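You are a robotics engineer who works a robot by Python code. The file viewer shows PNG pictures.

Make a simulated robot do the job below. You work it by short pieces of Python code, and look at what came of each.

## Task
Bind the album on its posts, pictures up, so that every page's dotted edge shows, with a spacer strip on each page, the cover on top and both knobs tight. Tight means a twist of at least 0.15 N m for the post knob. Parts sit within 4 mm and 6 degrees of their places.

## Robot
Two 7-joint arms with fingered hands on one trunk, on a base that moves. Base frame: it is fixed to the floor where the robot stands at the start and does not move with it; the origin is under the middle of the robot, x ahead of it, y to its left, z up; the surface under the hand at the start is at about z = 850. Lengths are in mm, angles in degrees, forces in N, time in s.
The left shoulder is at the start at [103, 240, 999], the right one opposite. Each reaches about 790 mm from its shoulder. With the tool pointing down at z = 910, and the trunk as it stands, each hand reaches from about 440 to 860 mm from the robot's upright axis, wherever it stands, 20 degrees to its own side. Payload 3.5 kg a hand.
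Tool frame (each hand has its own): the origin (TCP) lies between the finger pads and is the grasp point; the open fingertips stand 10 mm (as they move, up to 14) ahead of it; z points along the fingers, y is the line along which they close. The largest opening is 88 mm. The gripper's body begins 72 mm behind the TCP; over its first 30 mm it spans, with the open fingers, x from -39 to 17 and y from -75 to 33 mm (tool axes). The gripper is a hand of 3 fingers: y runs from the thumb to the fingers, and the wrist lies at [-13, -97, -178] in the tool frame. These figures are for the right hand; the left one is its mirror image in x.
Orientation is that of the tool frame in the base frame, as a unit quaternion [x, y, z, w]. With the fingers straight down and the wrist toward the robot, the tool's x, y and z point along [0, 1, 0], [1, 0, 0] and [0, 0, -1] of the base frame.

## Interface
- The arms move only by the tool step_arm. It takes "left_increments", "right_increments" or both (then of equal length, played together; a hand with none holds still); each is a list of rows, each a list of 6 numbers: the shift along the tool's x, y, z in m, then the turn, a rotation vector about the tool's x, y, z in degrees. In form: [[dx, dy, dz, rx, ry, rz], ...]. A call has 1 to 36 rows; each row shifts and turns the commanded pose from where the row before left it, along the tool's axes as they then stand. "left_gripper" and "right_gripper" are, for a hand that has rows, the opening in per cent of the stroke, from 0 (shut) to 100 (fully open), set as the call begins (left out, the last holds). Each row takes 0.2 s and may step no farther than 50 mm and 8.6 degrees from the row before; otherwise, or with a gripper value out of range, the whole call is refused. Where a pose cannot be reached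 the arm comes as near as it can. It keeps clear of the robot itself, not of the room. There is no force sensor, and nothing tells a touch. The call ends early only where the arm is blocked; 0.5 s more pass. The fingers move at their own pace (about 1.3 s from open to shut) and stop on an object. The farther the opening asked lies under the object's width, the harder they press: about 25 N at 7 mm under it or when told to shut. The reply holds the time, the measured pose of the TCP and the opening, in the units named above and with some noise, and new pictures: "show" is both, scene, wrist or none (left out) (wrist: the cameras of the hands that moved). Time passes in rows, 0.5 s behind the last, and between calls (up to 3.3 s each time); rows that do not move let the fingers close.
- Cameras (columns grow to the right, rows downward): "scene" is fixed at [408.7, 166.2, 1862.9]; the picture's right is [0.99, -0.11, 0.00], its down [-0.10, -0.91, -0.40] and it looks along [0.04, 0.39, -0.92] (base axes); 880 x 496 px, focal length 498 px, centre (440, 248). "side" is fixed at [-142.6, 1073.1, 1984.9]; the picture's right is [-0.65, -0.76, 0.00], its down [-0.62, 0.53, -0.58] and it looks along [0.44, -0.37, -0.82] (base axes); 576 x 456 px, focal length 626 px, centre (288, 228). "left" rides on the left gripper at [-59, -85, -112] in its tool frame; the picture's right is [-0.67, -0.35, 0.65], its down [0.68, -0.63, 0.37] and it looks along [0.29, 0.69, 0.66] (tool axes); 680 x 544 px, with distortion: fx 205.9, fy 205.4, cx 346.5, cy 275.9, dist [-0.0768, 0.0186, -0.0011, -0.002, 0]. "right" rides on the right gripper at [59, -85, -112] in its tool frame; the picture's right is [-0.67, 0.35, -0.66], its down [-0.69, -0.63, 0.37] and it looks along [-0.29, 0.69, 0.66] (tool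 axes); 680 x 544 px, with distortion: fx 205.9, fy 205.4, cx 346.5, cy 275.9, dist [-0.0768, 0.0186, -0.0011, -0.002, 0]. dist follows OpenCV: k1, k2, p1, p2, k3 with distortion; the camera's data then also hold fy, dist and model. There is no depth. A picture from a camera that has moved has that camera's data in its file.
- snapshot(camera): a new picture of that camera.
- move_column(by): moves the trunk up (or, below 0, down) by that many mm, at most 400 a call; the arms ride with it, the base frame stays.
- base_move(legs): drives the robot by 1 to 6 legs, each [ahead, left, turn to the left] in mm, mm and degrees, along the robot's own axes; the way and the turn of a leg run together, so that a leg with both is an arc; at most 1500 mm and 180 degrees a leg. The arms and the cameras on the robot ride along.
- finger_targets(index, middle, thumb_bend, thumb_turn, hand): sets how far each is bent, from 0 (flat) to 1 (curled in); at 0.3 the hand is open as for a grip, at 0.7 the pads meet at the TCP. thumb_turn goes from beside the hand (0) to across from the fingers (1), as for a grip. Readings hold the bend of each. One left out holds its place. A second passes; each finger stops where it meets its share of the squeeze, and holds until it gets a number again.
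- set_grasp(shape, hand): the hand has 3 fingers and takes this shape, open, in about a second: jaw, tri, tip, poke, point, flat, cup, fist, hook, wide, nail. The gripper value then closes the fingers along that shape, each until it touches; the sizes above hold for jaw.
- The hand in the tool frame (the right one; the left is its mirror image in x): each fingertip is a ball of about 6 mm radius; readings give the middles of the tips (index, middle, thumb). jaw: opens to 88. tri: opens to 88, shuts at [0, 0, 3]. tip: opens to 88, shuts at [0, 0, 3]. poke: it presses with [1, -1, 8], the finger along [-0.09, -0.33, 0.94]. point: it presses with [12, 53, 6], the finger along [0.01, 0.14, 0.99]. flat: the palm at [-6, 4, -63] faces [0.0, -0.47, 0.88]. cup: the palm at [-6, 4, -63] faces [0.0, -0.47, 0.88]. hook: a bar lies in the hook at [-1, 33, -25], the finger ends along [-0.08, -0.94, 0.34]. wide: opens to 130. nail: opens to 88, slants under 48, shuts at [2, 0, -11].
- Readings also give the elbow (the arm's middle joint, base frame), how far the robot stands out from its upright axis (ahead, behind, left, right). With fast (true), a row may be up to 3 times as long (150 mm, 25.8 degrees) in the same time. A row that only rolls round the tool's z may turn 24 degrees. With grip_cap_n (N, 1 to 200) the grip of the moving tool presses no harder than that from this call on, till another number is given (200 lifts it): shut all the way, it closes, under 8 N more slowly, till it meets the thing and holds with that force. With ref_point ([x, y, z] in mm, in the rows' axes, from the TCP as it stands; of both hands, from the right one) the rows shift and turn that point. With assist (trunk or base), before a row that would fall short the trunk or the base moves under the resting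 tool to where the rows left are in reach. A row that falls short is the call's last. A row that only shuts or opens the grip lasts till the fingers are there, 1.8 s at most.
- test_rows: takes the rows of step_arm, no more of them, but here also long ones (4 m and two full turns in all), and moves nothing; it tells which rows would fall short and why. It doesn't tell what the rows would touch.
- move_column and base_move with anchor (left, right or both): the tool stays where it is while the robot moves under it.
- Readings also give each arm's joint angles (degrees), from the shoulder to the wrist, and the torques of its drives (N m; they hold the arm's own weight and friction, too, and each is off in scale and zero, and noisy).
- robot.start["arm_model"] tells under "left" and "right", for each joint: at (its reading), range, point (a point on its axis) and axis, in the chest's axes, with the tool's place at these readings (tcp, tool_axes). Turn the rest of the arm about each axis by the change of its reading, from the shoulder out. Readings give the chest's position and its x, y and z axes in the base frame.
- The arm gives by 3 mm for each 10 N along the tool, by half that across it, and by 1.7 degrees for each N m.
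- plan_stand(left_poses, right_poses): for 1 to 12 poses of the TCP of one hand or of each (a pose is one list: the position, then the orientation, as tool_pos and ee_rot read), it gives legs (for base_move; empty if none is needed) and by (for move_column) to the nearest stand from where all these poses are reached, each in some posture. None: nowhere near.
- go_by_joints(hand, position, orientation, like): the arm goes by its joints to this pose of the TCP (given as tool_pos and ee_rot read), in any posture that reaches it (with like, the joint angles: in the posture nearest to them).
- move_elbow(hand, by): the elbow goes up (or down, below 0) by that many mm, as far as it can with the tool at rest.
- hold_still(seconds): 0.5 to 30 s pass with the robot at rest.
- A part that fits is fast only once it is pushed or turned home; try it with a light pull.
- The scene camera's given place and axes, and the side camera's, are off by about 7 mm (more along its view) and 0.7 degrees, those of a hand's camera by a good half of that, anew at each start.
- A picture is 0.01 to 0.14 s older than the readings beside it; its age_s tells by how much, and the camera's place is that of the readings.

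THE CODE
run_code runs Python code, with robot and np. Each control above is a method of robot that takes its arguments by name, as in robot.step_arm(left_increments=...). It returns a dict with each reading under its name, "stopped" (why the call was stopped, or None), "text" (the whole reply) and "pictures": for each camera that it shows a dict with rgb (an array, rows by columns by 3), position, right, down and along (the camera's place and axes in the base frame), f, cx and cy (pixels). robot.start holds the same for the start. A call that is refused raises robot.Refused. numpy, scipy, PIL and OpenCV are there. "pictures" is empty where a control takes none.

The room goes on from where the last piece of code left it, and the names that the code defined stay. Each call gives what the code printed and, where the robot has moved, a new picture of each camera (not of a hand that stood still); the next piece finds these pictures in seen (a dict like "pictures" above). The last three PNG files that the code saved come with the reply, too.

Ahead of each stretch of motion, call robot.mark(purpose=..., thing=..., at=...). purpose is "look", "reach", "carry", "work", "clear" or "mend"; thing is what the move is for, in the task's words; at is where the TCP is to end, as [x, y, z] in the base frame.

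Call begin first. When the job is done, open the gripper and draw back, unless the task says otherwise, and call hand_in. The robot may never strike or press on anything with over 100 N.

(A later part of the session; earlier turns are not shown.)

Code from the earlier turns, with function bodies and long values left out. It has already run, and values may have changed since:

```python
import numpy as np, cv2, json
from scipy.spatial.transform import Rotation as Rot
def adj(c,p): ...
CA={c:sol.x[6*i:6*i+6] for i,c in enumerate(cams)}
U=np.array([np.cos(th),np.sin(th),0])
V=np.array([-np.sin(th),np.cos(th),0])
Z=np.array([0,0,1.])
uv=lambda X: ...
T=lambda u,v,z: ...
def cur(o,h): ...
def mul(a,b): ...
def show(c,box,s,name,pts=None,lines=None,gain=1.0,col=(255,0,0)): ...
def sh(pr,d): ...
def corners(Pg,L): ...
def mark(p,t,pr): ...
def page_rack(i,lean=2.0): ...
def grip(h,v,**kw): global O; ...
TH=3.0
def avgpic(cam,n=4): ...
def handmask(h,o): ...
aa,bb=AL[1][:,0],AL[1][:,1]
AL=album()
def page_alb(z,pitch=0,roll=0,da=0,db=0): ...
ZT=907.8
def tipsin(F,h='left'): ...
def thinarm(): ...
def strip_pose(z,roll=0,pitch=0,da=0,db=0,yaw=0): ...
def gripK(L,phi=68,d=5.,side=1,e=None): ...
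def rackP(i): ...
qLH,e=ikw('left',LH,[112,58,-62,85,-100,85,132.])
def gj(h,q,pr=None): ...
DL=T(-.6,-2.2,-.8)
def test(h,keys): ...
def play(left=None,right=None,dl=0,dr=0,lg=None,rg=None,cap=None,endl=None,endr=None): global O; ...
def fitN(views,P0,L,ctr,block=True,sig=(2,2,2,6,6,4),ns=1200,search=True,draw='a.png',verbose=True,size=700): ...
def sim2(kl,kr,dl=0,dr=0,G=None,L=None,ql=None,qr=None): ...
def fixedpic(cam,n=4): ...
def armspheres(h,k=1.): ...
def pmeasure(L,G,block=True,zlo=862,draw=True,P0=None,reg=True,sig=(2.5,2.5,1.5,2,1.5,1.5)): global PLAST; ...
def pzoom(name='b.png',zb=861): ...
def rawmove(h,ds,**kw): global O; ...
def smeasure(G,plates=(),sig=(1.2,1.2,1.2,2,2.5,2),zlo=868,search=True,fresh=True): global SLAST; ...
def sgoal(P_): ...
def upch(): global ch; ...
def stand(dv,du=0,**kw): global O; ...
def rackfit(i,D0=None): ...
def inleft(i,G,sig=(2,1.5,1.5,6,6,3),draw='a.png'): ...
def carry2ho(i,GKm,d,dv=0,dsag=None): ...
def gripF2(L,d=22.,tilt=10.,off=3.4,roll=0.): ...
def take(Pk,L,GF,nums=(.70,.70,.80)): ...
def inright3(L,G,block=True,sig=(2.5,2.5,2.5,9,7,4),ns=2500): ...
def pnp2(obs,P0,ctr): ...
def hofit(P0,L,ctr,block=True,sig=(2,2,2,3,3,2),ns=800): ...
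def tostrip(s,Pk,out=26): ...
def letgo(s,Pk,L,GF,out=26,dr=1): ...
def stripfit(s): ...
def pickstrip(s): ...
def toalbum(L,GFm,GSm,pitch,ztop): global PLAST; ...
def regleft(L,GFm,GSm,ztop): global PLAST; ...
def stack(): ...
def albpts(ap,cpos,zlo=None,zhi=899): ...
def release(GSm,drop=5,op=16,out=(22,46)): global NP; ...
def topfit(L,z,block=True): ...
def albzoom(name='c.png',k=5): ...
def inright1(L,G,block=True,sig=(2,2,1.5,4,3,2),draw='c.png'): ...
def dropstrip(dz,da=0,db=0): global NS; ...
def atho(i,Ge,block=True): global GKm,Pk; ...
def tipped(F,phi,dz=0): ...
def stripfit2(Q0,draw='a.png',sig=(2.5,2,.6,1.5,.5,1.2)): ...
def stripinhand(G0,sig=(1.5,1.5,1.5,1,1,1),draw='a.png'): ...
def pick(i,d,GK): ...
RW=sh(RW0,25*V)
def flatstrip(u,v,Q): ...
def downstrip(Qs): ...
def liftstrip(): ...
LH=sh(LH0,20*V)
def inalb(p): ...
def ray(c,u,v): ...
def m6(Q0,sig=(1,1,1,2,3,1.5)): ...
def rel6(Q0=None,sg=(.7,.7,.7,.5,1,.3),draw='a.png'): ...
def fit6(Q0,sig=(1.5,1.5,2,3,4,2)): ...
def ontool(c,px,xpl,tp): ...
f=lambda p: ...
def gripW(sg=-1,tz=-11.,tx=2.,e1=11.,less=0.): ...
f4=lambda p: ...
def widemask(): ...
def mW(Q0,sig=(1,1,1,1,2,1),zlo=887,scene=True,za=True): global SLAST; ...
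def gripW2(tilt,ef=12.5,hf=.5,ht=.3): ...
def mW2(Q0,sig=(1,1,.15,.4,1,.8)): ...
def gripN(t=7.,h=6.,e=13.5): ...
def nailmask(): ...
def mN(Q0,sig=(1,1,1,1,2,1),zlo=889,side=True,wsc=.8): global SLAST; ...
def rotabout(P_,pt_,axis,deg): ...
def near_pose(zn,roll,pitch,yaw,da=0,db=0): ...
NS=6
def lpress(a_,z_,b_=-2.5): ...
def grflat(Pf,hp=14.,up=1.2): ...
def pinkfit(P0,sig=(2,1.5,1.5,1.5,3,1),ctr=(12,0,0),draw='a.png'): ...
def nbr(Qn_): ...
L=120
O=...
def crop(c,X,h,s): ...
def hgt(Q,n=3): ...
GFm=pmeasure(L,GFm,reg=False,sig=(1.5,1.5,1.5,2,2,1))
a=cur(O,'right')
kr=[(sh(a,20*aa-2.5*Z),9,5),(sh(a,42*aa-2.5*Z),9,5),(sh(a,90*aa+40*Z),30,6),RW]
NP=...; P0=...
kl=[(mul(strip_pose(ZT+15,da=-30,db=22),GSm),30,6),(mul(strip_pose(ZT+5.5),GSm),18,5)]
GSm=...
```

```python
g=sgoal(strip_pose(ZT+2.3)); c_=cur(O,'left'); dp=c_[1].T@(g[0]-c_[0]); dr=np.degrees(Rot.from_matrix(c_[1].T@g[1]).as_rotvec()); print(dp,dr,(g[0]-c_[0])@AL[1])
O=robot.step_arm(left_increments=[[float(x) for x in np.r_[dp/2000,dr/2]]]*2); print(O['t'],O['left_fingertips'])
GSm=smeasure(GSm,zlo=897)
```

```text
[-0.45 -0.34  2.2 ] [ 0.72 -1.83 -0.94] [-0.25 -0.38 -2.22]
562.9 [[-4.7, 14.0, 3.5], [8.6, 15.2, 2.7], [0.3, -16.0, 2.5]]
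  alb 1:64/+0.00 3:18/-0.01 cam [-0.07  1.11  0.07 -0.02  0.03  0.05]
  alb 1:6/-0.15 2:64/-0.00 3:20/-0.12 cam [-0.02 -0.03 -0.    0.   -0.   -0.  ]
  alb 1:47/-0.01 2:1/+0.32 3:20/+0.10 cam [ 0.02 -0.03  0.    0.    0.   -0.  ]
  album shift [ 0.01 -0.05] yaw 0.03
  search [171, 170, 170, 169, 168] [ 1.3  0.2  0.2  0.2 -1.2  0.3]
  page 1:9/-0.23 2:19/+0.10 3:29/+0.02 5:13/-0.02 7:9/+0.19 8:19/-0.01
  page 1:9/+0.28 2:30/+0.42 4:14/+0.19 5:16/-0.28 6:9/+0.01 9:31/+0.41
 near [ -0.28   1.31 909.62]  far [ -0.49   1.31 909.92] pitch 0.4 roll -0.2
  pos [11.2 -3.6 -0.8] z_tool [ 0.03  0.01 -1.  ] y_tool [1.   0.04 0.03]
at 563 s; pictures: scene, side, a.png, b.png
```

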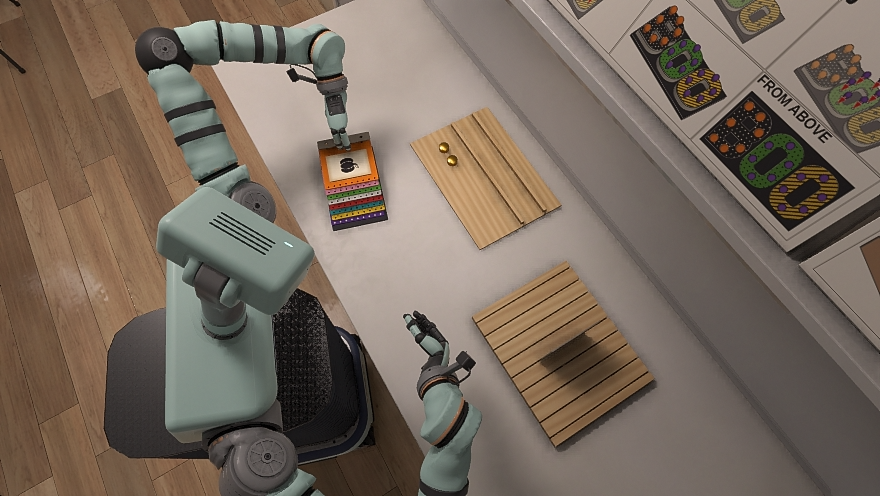

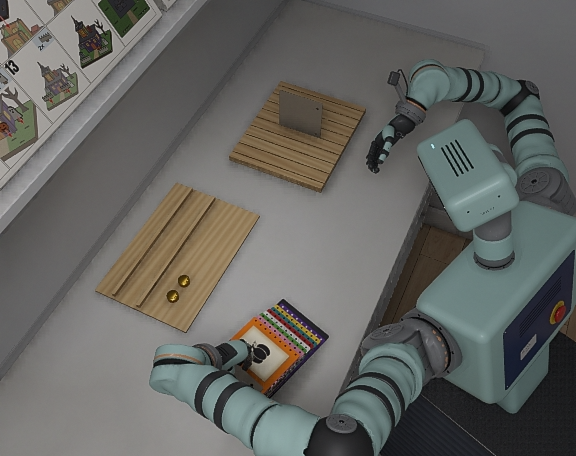

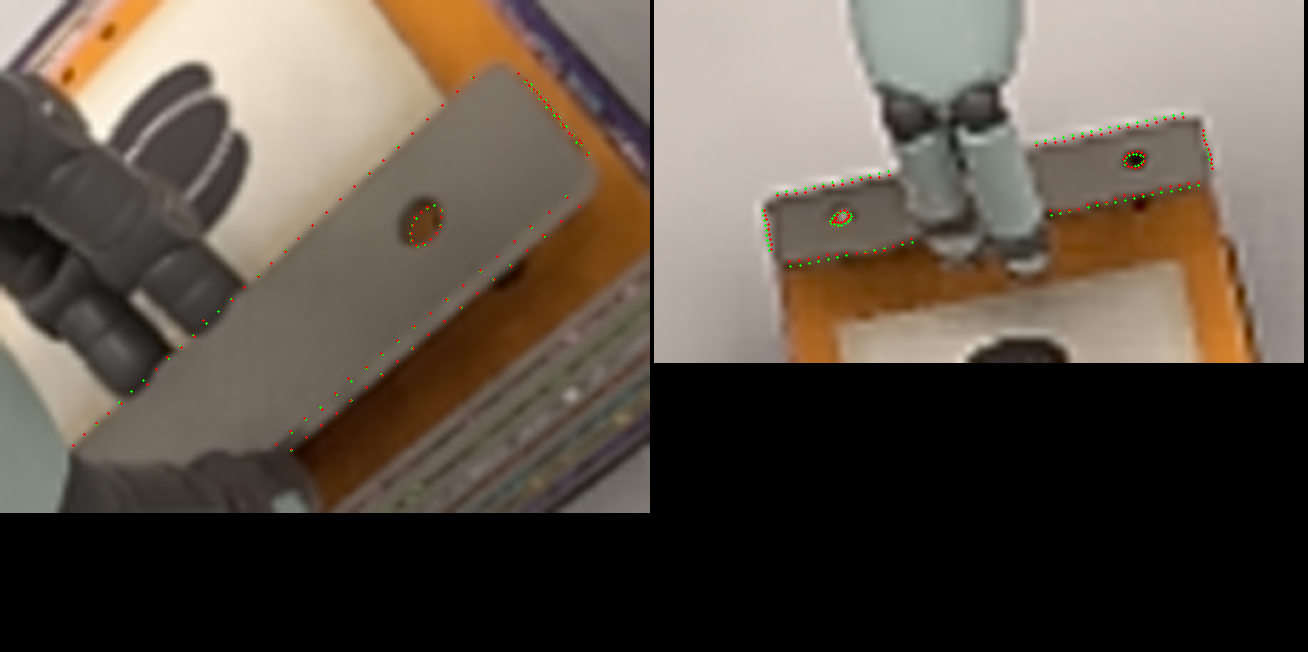

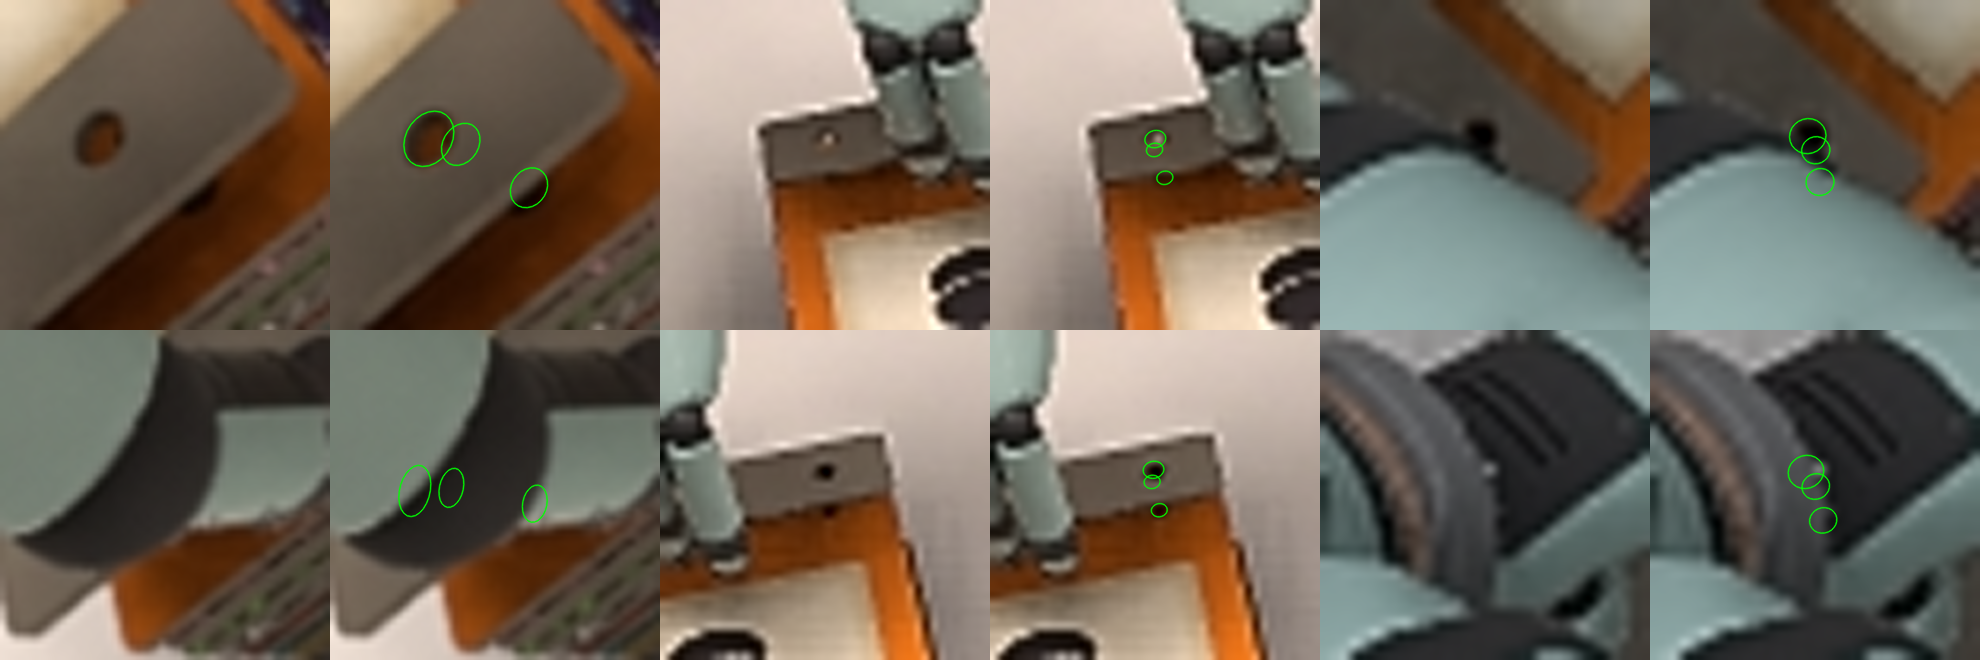

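```python
rawmove('left',[-1.2*bb+.35*aa-.3*Z])
GSm=smeasure(GSm,zlo=897)
```

```text
t=563.3 None moved [ 0.3 -1.5  0.2]
  alb 1:64/-0.02 3:18/-0.01 cam [ 0.06  0.94  0.06 -0.02  0.03  0.04]
  alb 1:6/-0.14 2:64/-0.00 3:20/-0.13 cam [-0.02 -0.03 -0.    0.   -0.    0.  ]
  alb 1:47/+0.00 2:1/+0.31 3:20/+0.09 cam [ 0.02 -0.03  0.    0.    0.   -0.  ]
  album shift [-0.    0.04] yaw -0.02
  search [171, 170, 170, 170, 169] [-1.   1.1  0.1 -0.8  3.2 -0.7]
  page 1:9/-0.23 2:19/+0.11 3:28/+0.07 5:13/+0.00 7:9/+0.28 8:18/-0.01
  page 1:9/+0.16 2:29/+0.36 4:14/+0.23 5:16/-0.54 6:9/+0.04 9:31/+0.37
 near [ -0.13   0.41 908.98]  far [ -0.37   0.41 909.32] pitch 0.8 roll -0.2
  pos [11.5 -4.4 -0. ] z_tool [ 0.02  0.01 -1.  ] y_tool [1.   0.04 0.02]
at 563 s; pictures: scene, side, a.png, b.png
```

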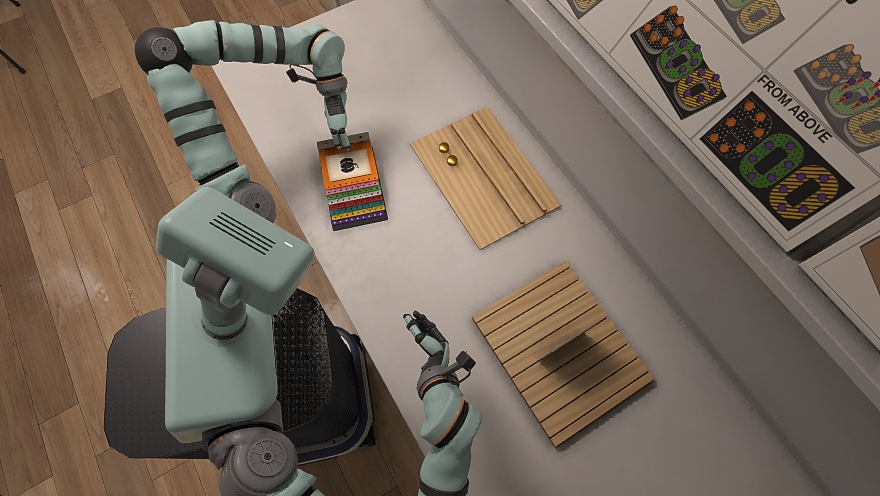

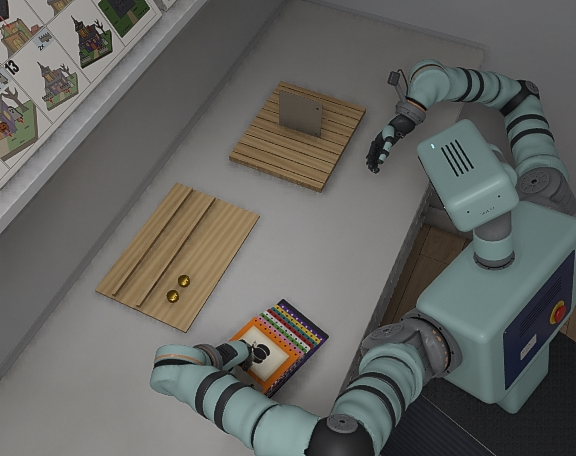

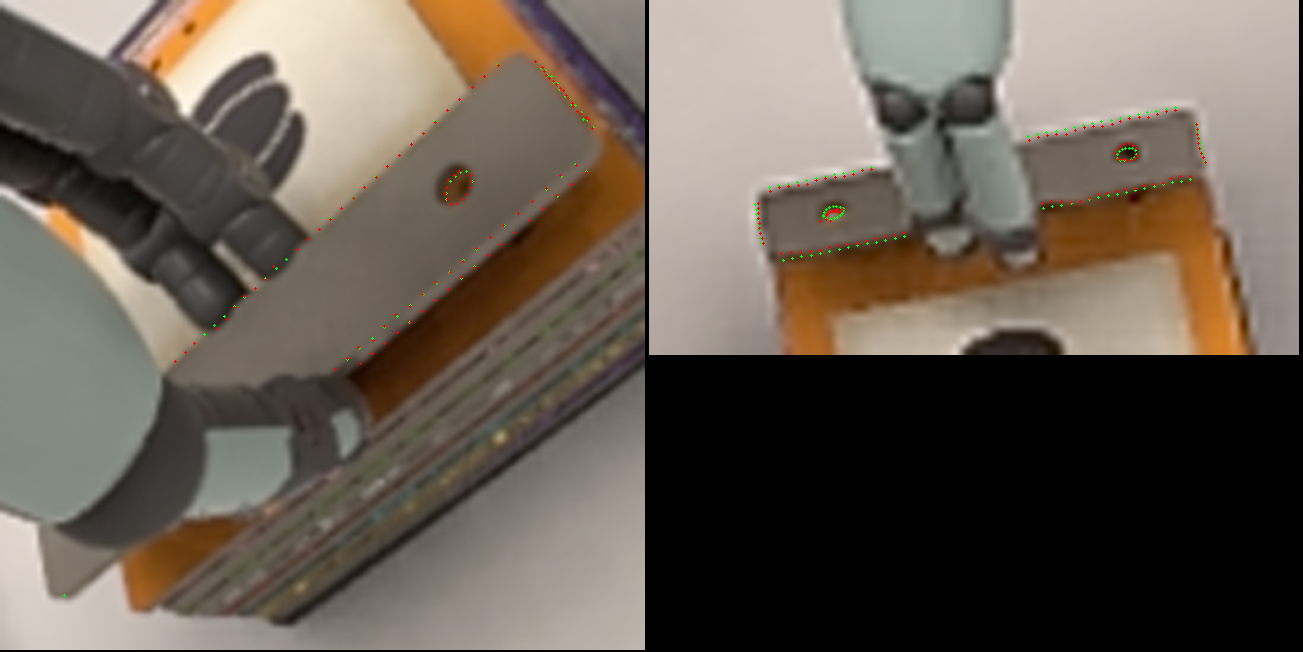

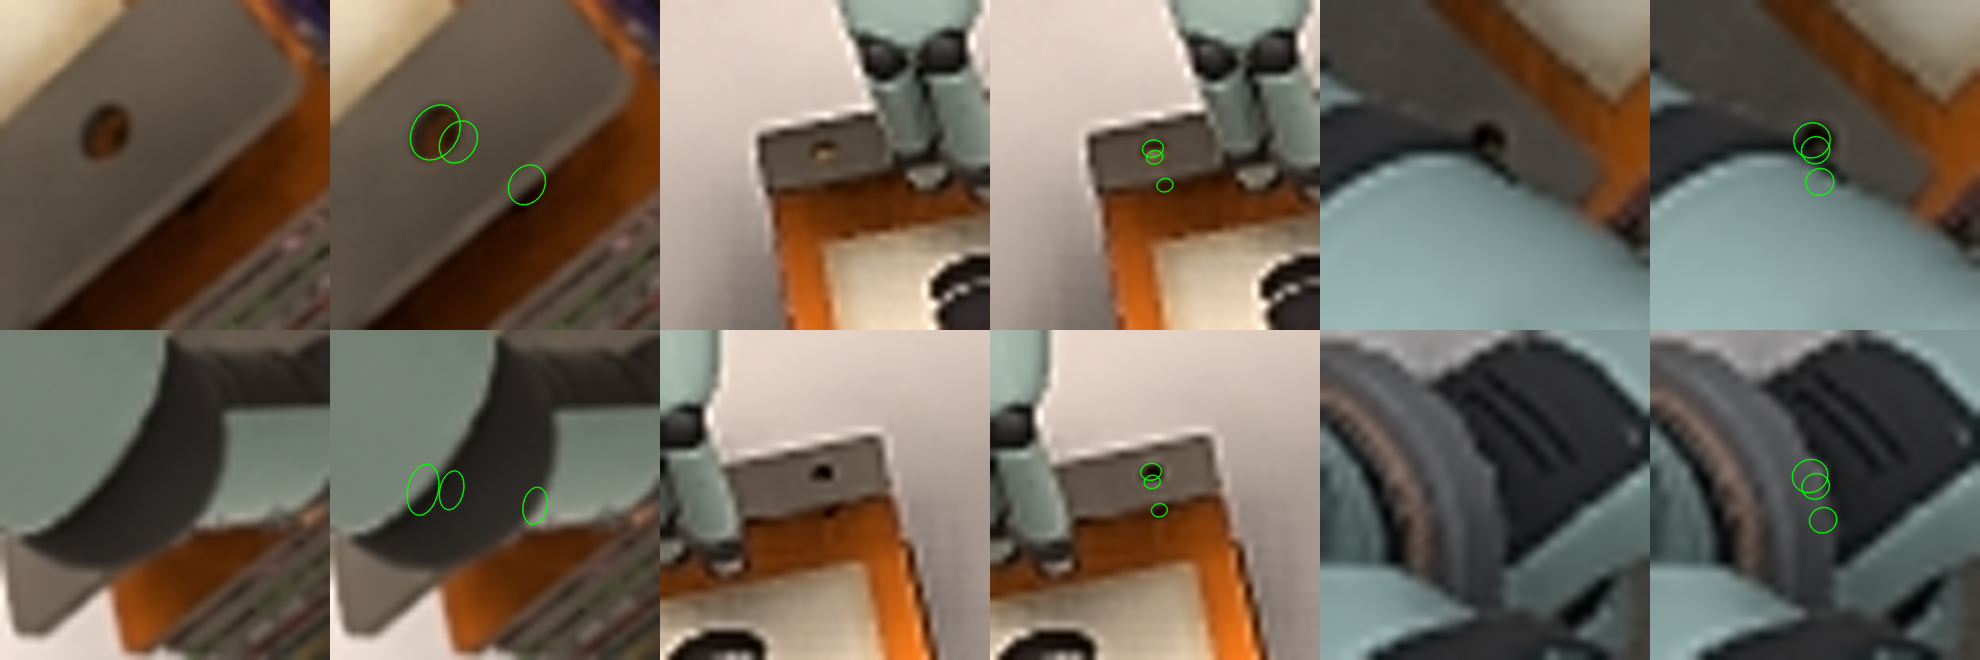

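```python
rawmove('left',[-.3*bb+.2*aa-1.3*Z,-1.7*Z,-2*Z,-2*Z]); print(O['left_fingertips'])
GSm=smeasure(GSm,zlo=897)
```

```text
t=564.5 None moved [-0.8 -1.2 -7.3]
[[-4.7, 14.0, 3.5], [8.6, 15.2, 2.7], [0.3, -16.0, 2.5]]
  alb 1:64/-0.02 3:18/-0.02 8:9/+0.00 cam [-0.18  1.03  0.25 -0.03  0.04  0.1 ]
  alb 1:6/-0.17 2:64/-0.00 3:20/-0.13 cam [-0.02 -0.03 -0.    0.   -0.   -0.  ]
  alb 1:48/-0.02 2:1/+0.34 3:20/+0.09 cam [ 0.02 -0.03  0.    0.    0.   -0.  ]
  album shift [-0.02 -0.07] yaw 0.04
  search [139, 139, 139, 138, 138] [-1.2 -0.7  0.4 -0.5 -1.  -0.4]
  page 1:9/+0.07 2:17/+0.06 3:29/+0.04 5:11/+0.06 7:9/-0.40 8:18/+0.02
  page 1:9/+0.23 2:30/+0.39 4:14/+0.17 5:16/+0.01 6:9/-0.53 9:31/+0.41
 near [ -0.77  -0.84 901.69]  far [ -0.89  -0.84 901.96] pitch 1.2 roll -0.2
  pos [11.5 -4.   0. ] z_tool [ 0.01  0.01 -1.  ] y_tool [1.   0.04 0.01]
at 565 s; pictures: scene, left, side, a.png, b.png
```

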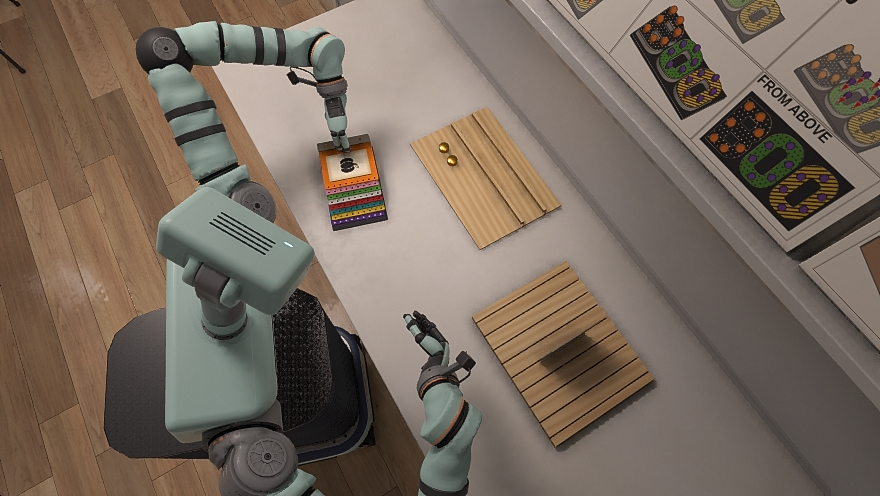

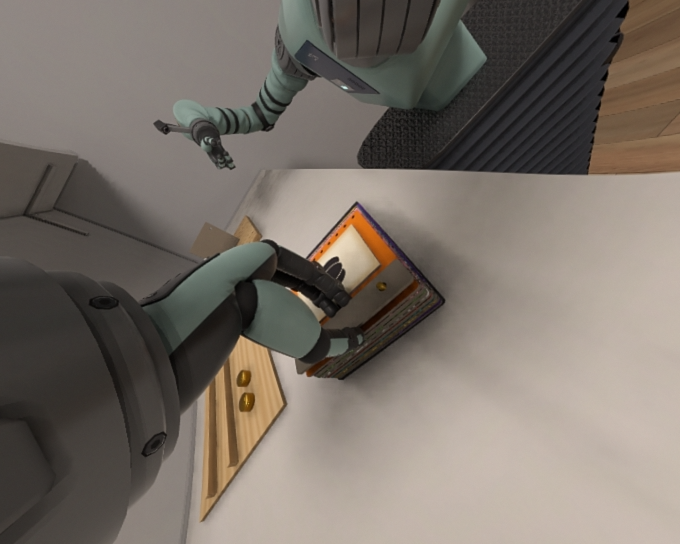

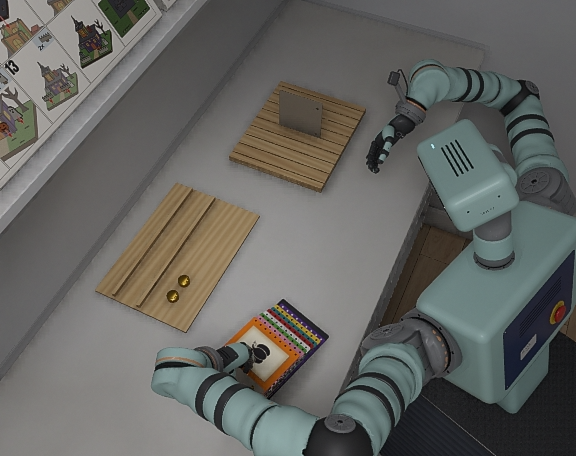

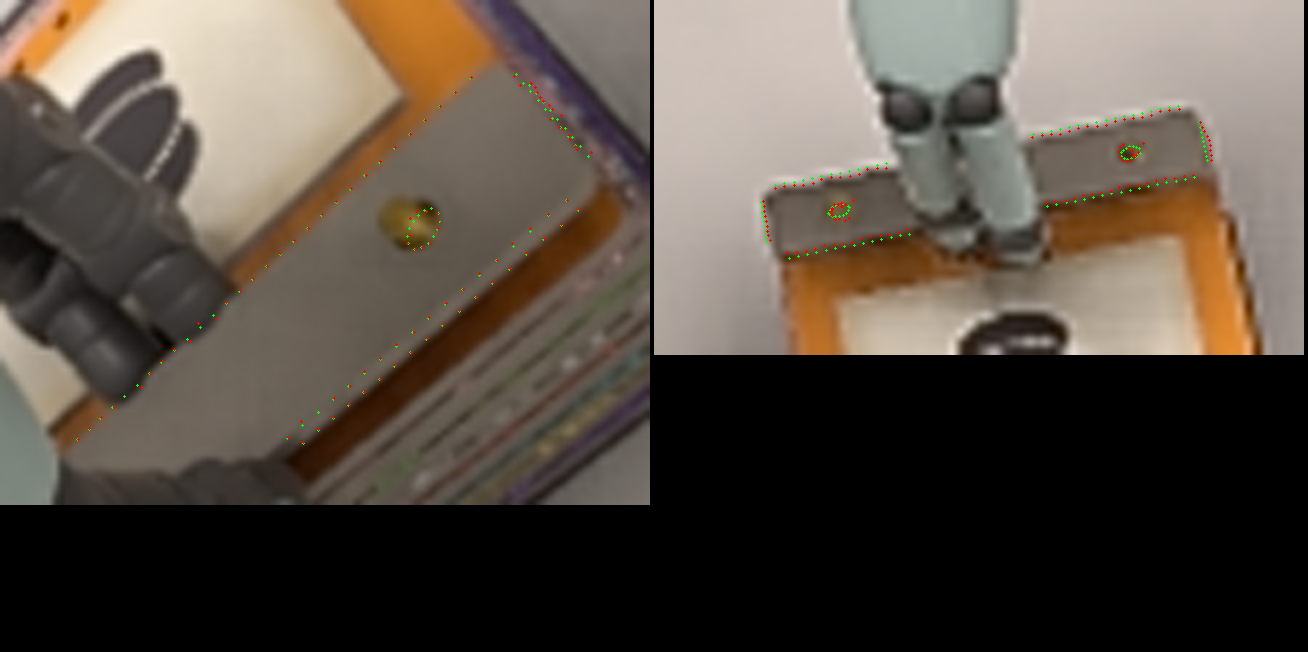

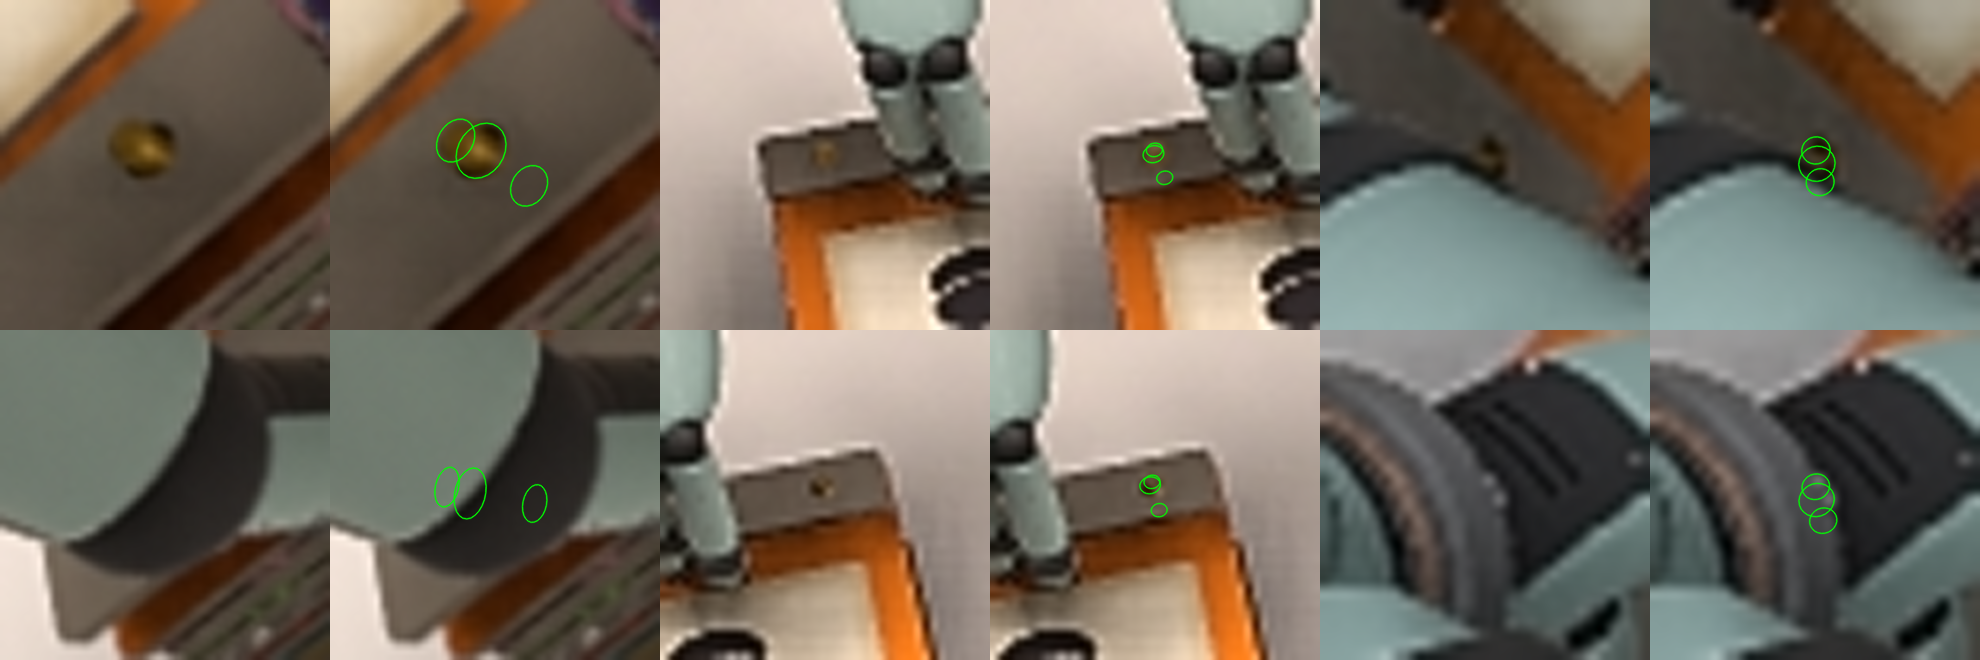

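```python
a=cur(O,'left'); mark('clear','spacer strip',sh(a,120*Z+35*U-45*V))
grip('left',32)
play(left=[(sh(a,52*Z),22,5),sh(a,120*Z+35*U-45*V)]); NS+=1; albzoom()
```

```text
t=565.8 None [592.04 664.12 905.4 ] open 27.8 [[-4.6, 20.4, 4.1], [8.9, 18.9, 2.8], [-0.3, -21.0, 2.6]] [0.57, 0.58, 0.58, 1.0]
t=567.5 left rows 6/6 err [-1.3  0.2  0.6] [0.1 0.  0. ] open 27.7 q [61, 132, -37, 102, -50, 107, 63]
at 567 s; pictures: scene, left, side, c.png
```

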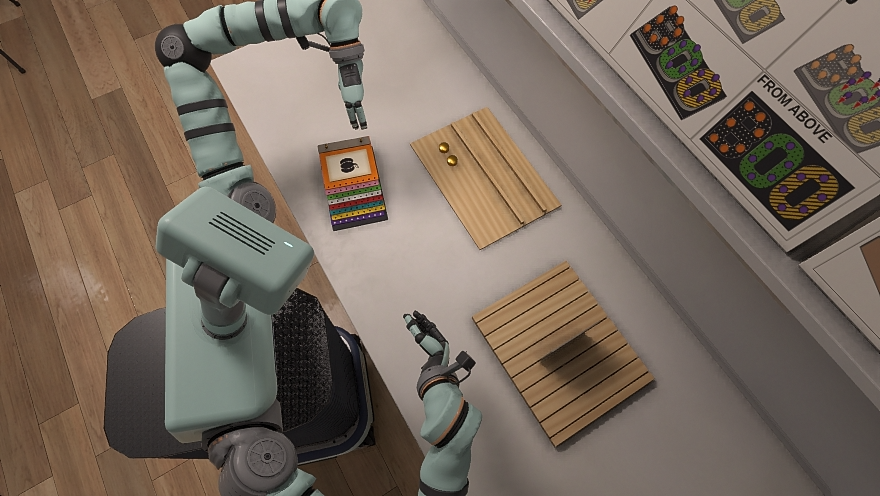

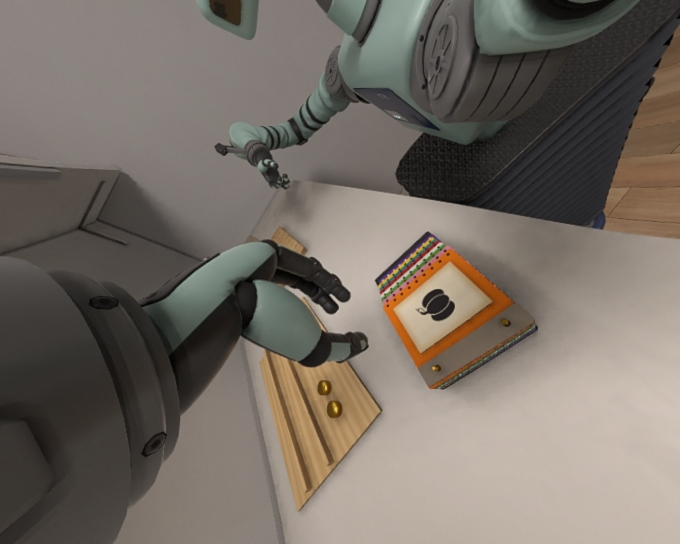

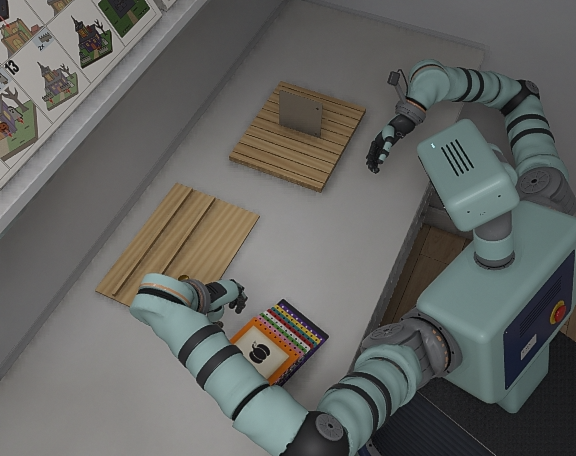

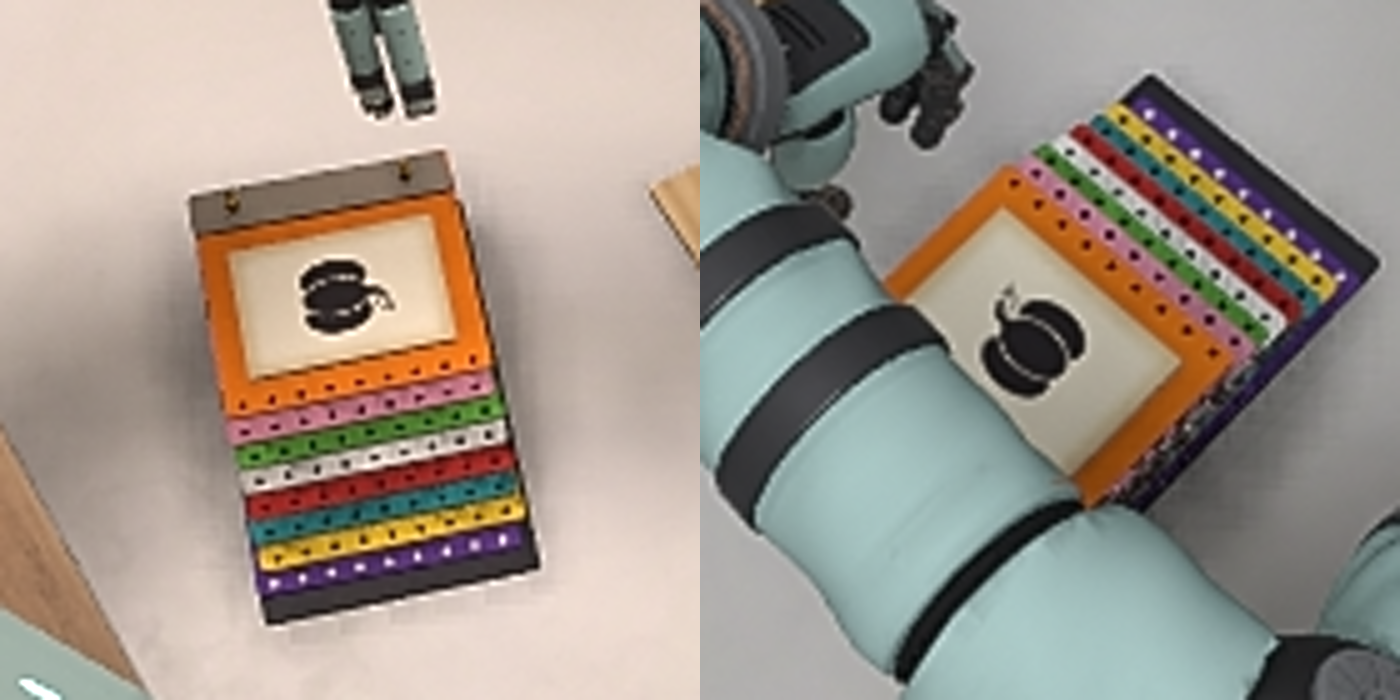

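```python
i=5; L=110
GK=gripK(L,78,3.6,-1); gK=sh(mul(rackP(i),GK),DL); print(uv(gK[0]))
mark('reach','cover',gK)
gj('left',qLH,LH)
stand(-14)
kl=[sh(gK,62*Z-15*U+14*V),(sh(gK,24*Z-2*U),25,7)]
sim2(kl+[gK],[cur(O,'right')])
if test('left',kl+[gK]):
    play(left=kl,lg=19,cap=200)
    d=rackfit(i)
```

```text
[757.15  27.72 971.1 ]
t=570.6 None left [123.0, 53.3, -59.9, 84.2, -105.0, 91.3, 143.0] [ 699.8  211.  1075.5] elb [ 619.  564. 1128.]
t=572.1 None base [  1.4 -14.7   0. ] 4.7 fk check [[-4.0, 1.0, -5.0], [-3.0, -4.0, -1.0]]
gap [146, 139, 130, 128, 116, 115, 117, 114]
err 0 margins 29 20 J4min 48 [119, 26, -65, 49, -107, 78, 133] m39 [76, 69, -26, 123, -76, 75, -81] m21
left every row is in reach
t=573.9 left rows 7/7 err [-0.3 -0.7  1.5] [ 0.2  0.  -0.1] open 17.0 q [122, 26, -65, 47, -107, 81, 132]
  search [65, 64, 64, 64, 64] [ 2.6  1.8  4.4 -0.7  0.1 -0.1]
  page 0:13/-0.30 2:27/+0.21 3:19/+0.02 4:7/-0.12 6:15/+0.19 8:25/-0.23
 top [759.2  21.7 975.8] vs map [ 1.5 -7.   0.3] lean 2.0
at 574 s; pictures: scene, right, left, side, a.png
```

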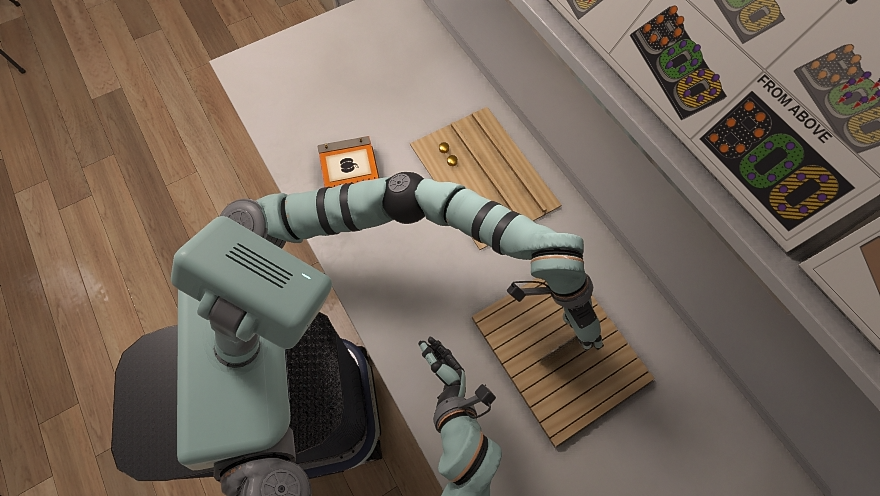

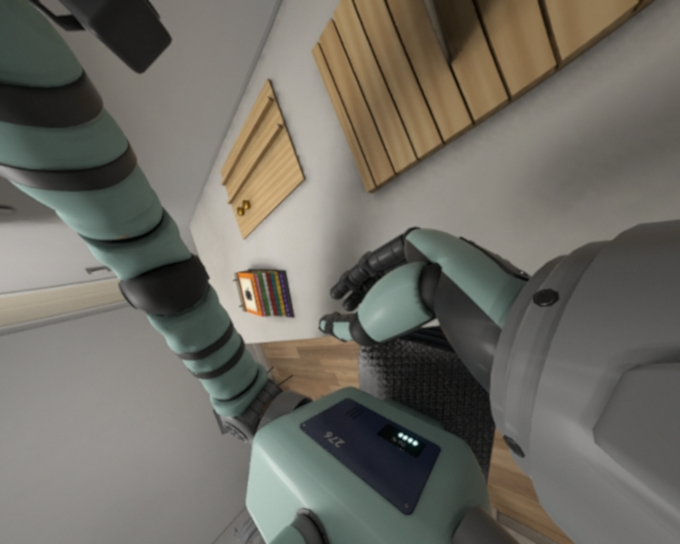

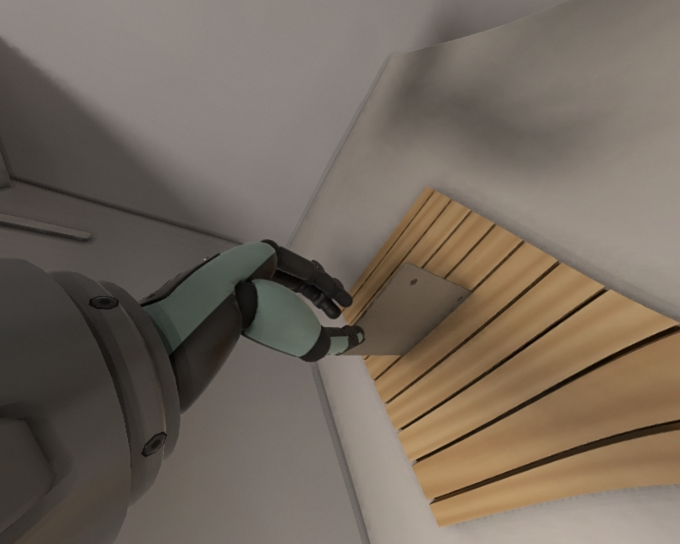

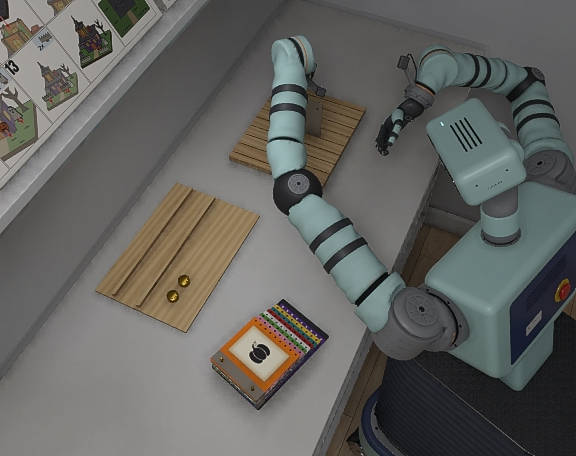

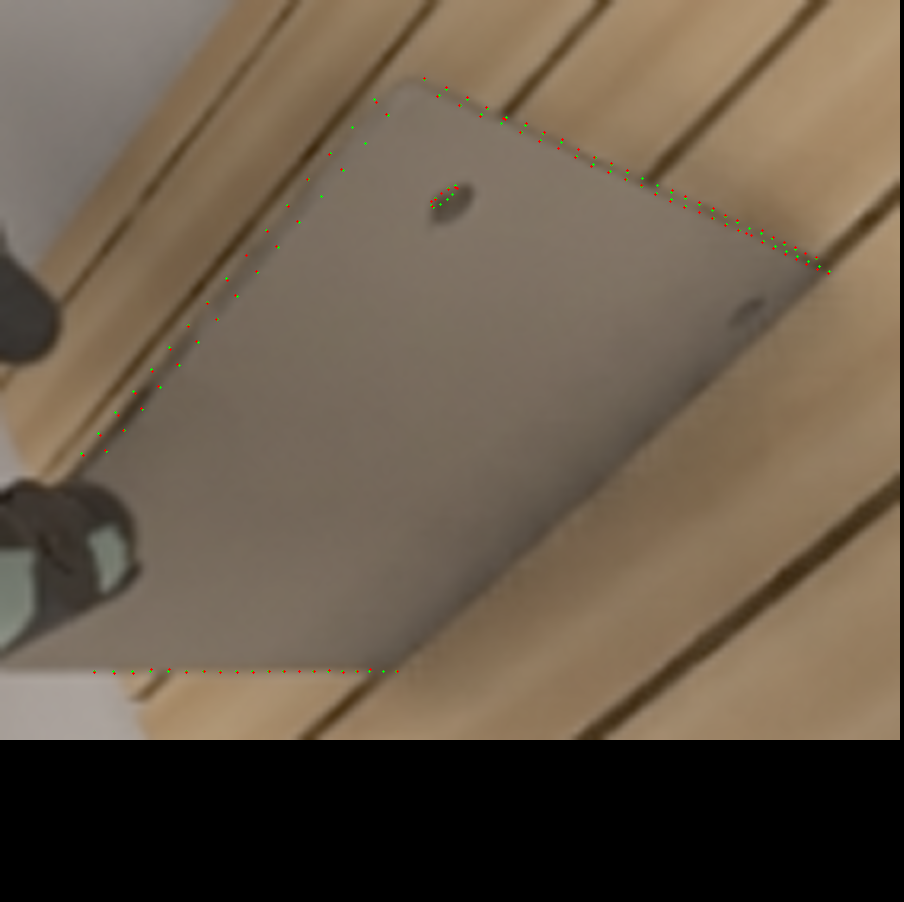

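```python
c=adj(avgpic('left',5),CA['left']); P0=sh(page_rack(i),d); pls=[((T(600,200,862),np.stack([U,V,Z],1)),0,300,400)]
sF=armspheres('left')
P_=fitN([(c,handmask('left',O),1.,pls),(fixedpic('scene'),thinarm(),.5,pls),(fixedpic('side'),thinarm(),.5,pls)],P0,L,(L/2,60,0),False,sig=(2,1.5,3,3,.8,.3),ns=1500)
top=P_[0]+P_[1]@np.array([L/2+5,60,0]); t0=page_rack(i); t0=t0[0]+t0[1]@np.array([L/2+5,60,0]); print(' top',uv(top).round(1),'vs map',uv(top-t0).round(1),'lean',np.degrees(np.arcsin(-P_[1][:,1]@V)).round(1))
cR=adj(avgpic('right',3),CA['right']); cc=corners(P_,L); show(cR,(380,0,520,110),7,'b.png',lines=[np.array([a+(b-a)*t for a,b in zip(cc,np.roll(cc,-1,0)) for t in np.linspace(0,1,10)])],gain=1.5); print(TH)
```

```text
search [114, 113, 113, 113, 113] [ 0.   0.6  0.9  0.5 -0.6 -0. ]
  page 0:8/-0.68 2:27/+0.14 3:19/-0.16 4:3/-0.03 6:16/-0.01 8:25/-0.29
  page 6:12/+0.38 8:27/+0.09
  page 4:10/-0.31 5:12/-0.31 6:4/+0.30 8:27/-0.03
 top [759.7  20.3 975.9] vs map [ 1.9 -8.4  0.4] lean 3.0
3.0
at 574 s; pictures: a.png, b.png
```

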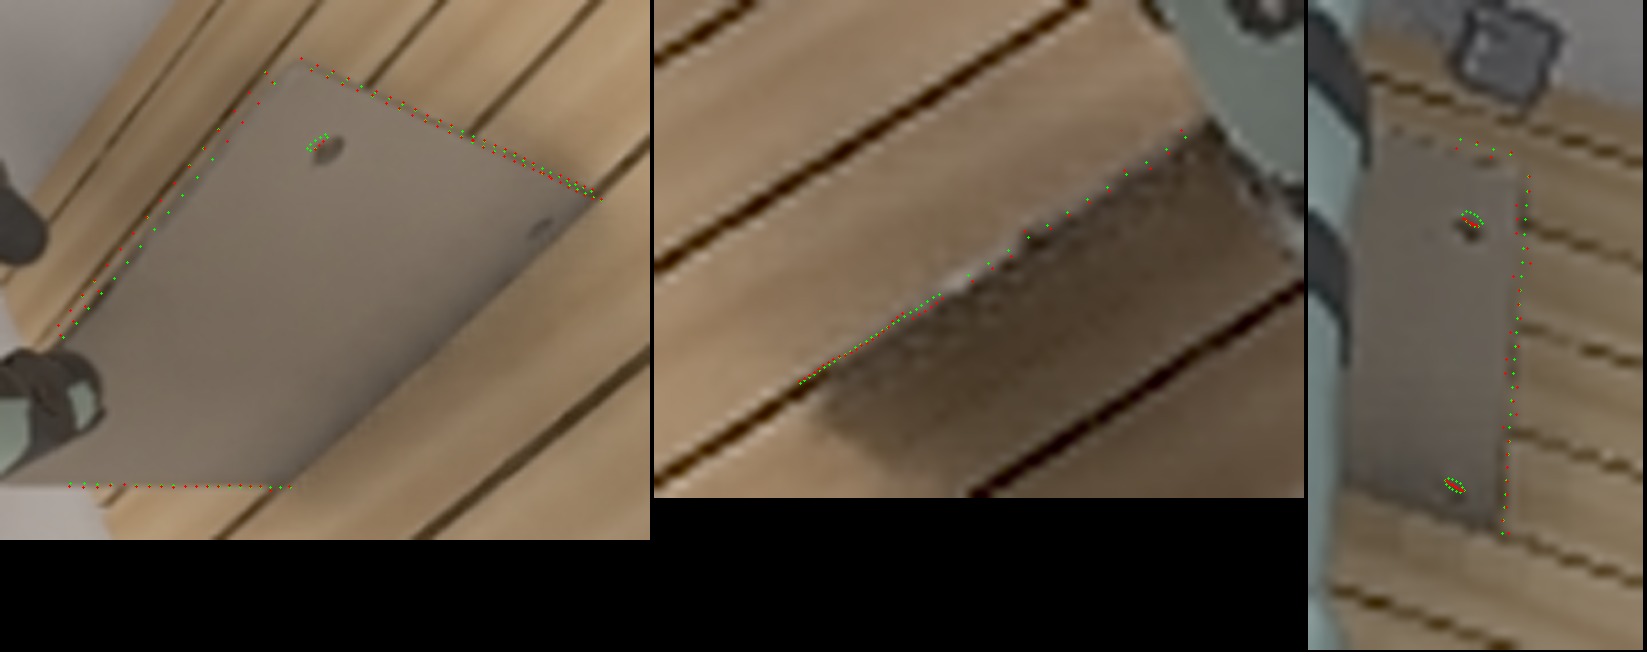

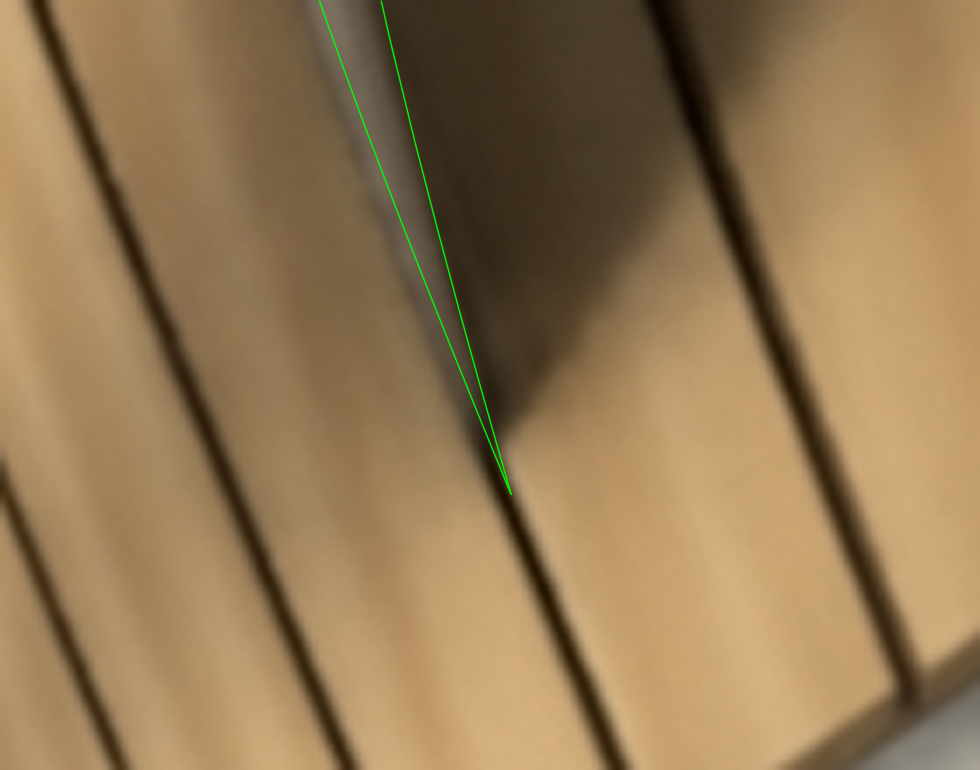

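```python
d=1.3*U-5.5*V
GKm=pick(i,d,GK)
kl,pre,Ge=carry2ho(i,GKm,d,-15,dsag=2.5)
```

```text
t=575.0 left rows 4/4 err [ 0.1  1.  -0.7] [-0.1 -0.4 -0.1] open 17.0 q [119, 26, -65, 48, -107, 78, 133]
t=576.5 None [759.18  25.44 970.6 ] open 0.2 [[-5.3, 3.3, 2.8], [9.5, 3.7, 2.9], [0.1, -4.9, 1.3]] [0.71, 0.71, 0.7, 1.0]
  depth 1.3
t=577.8 left rows 4/4 err [ 0.3 -0.8  1.2] [-0.1 -0.  -0. ] open 0.2 q [122, 25, -64, 45, -106, 81, 131]
[[-5.3, 3.3, 2.8], [9.5, 3.7, 2.9], [0.0, -5.6, 2.5]]
  search [80, 73, 73, 72, 72] [-0.1  1.9  1.6  4.1 -0.2  0.9]
  page 0:13/-0.36 1:26/-0.00 2:28/+0.17 3:21/-0.05 4:10/+0.39 6:13/+0.52 8:27/-0.25
 in left pos [60.7 53.7 -0.8] z_tool [ 0.2  -0.98  0.07] y_tool [0.01 0.07 1.  ] [[700, 33, 882], [810, 32, 883], [809, 24, 1002], [699, 25, 1002]]
gap [121, 119, 115, 109, 112, 117, 122, 133, 146, 159, 170, 174, 179, 187, 197, 209, 224, 238, 230, 199, 161, 127, 96, 81]
err 0 margins 34 20 J4min 45 [86, 58, -20, 77, -50, 127, 79] m37 [101, 43, -40, 99, -85, 73, -87] m45
 lowest corner [882.0, 894.0, 918.0, 949.0, 982.0, 1005.0, 1017.0, 1019.0, 1018.0, 1019.0, 1021.0, 1023.0, 1027.0, 1031.0, 1037.0, 1043.0, 1050.0, 1057.0, 1064.0, 1068.0]
at 578 s; pictures: scene, left, side, a.png
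```

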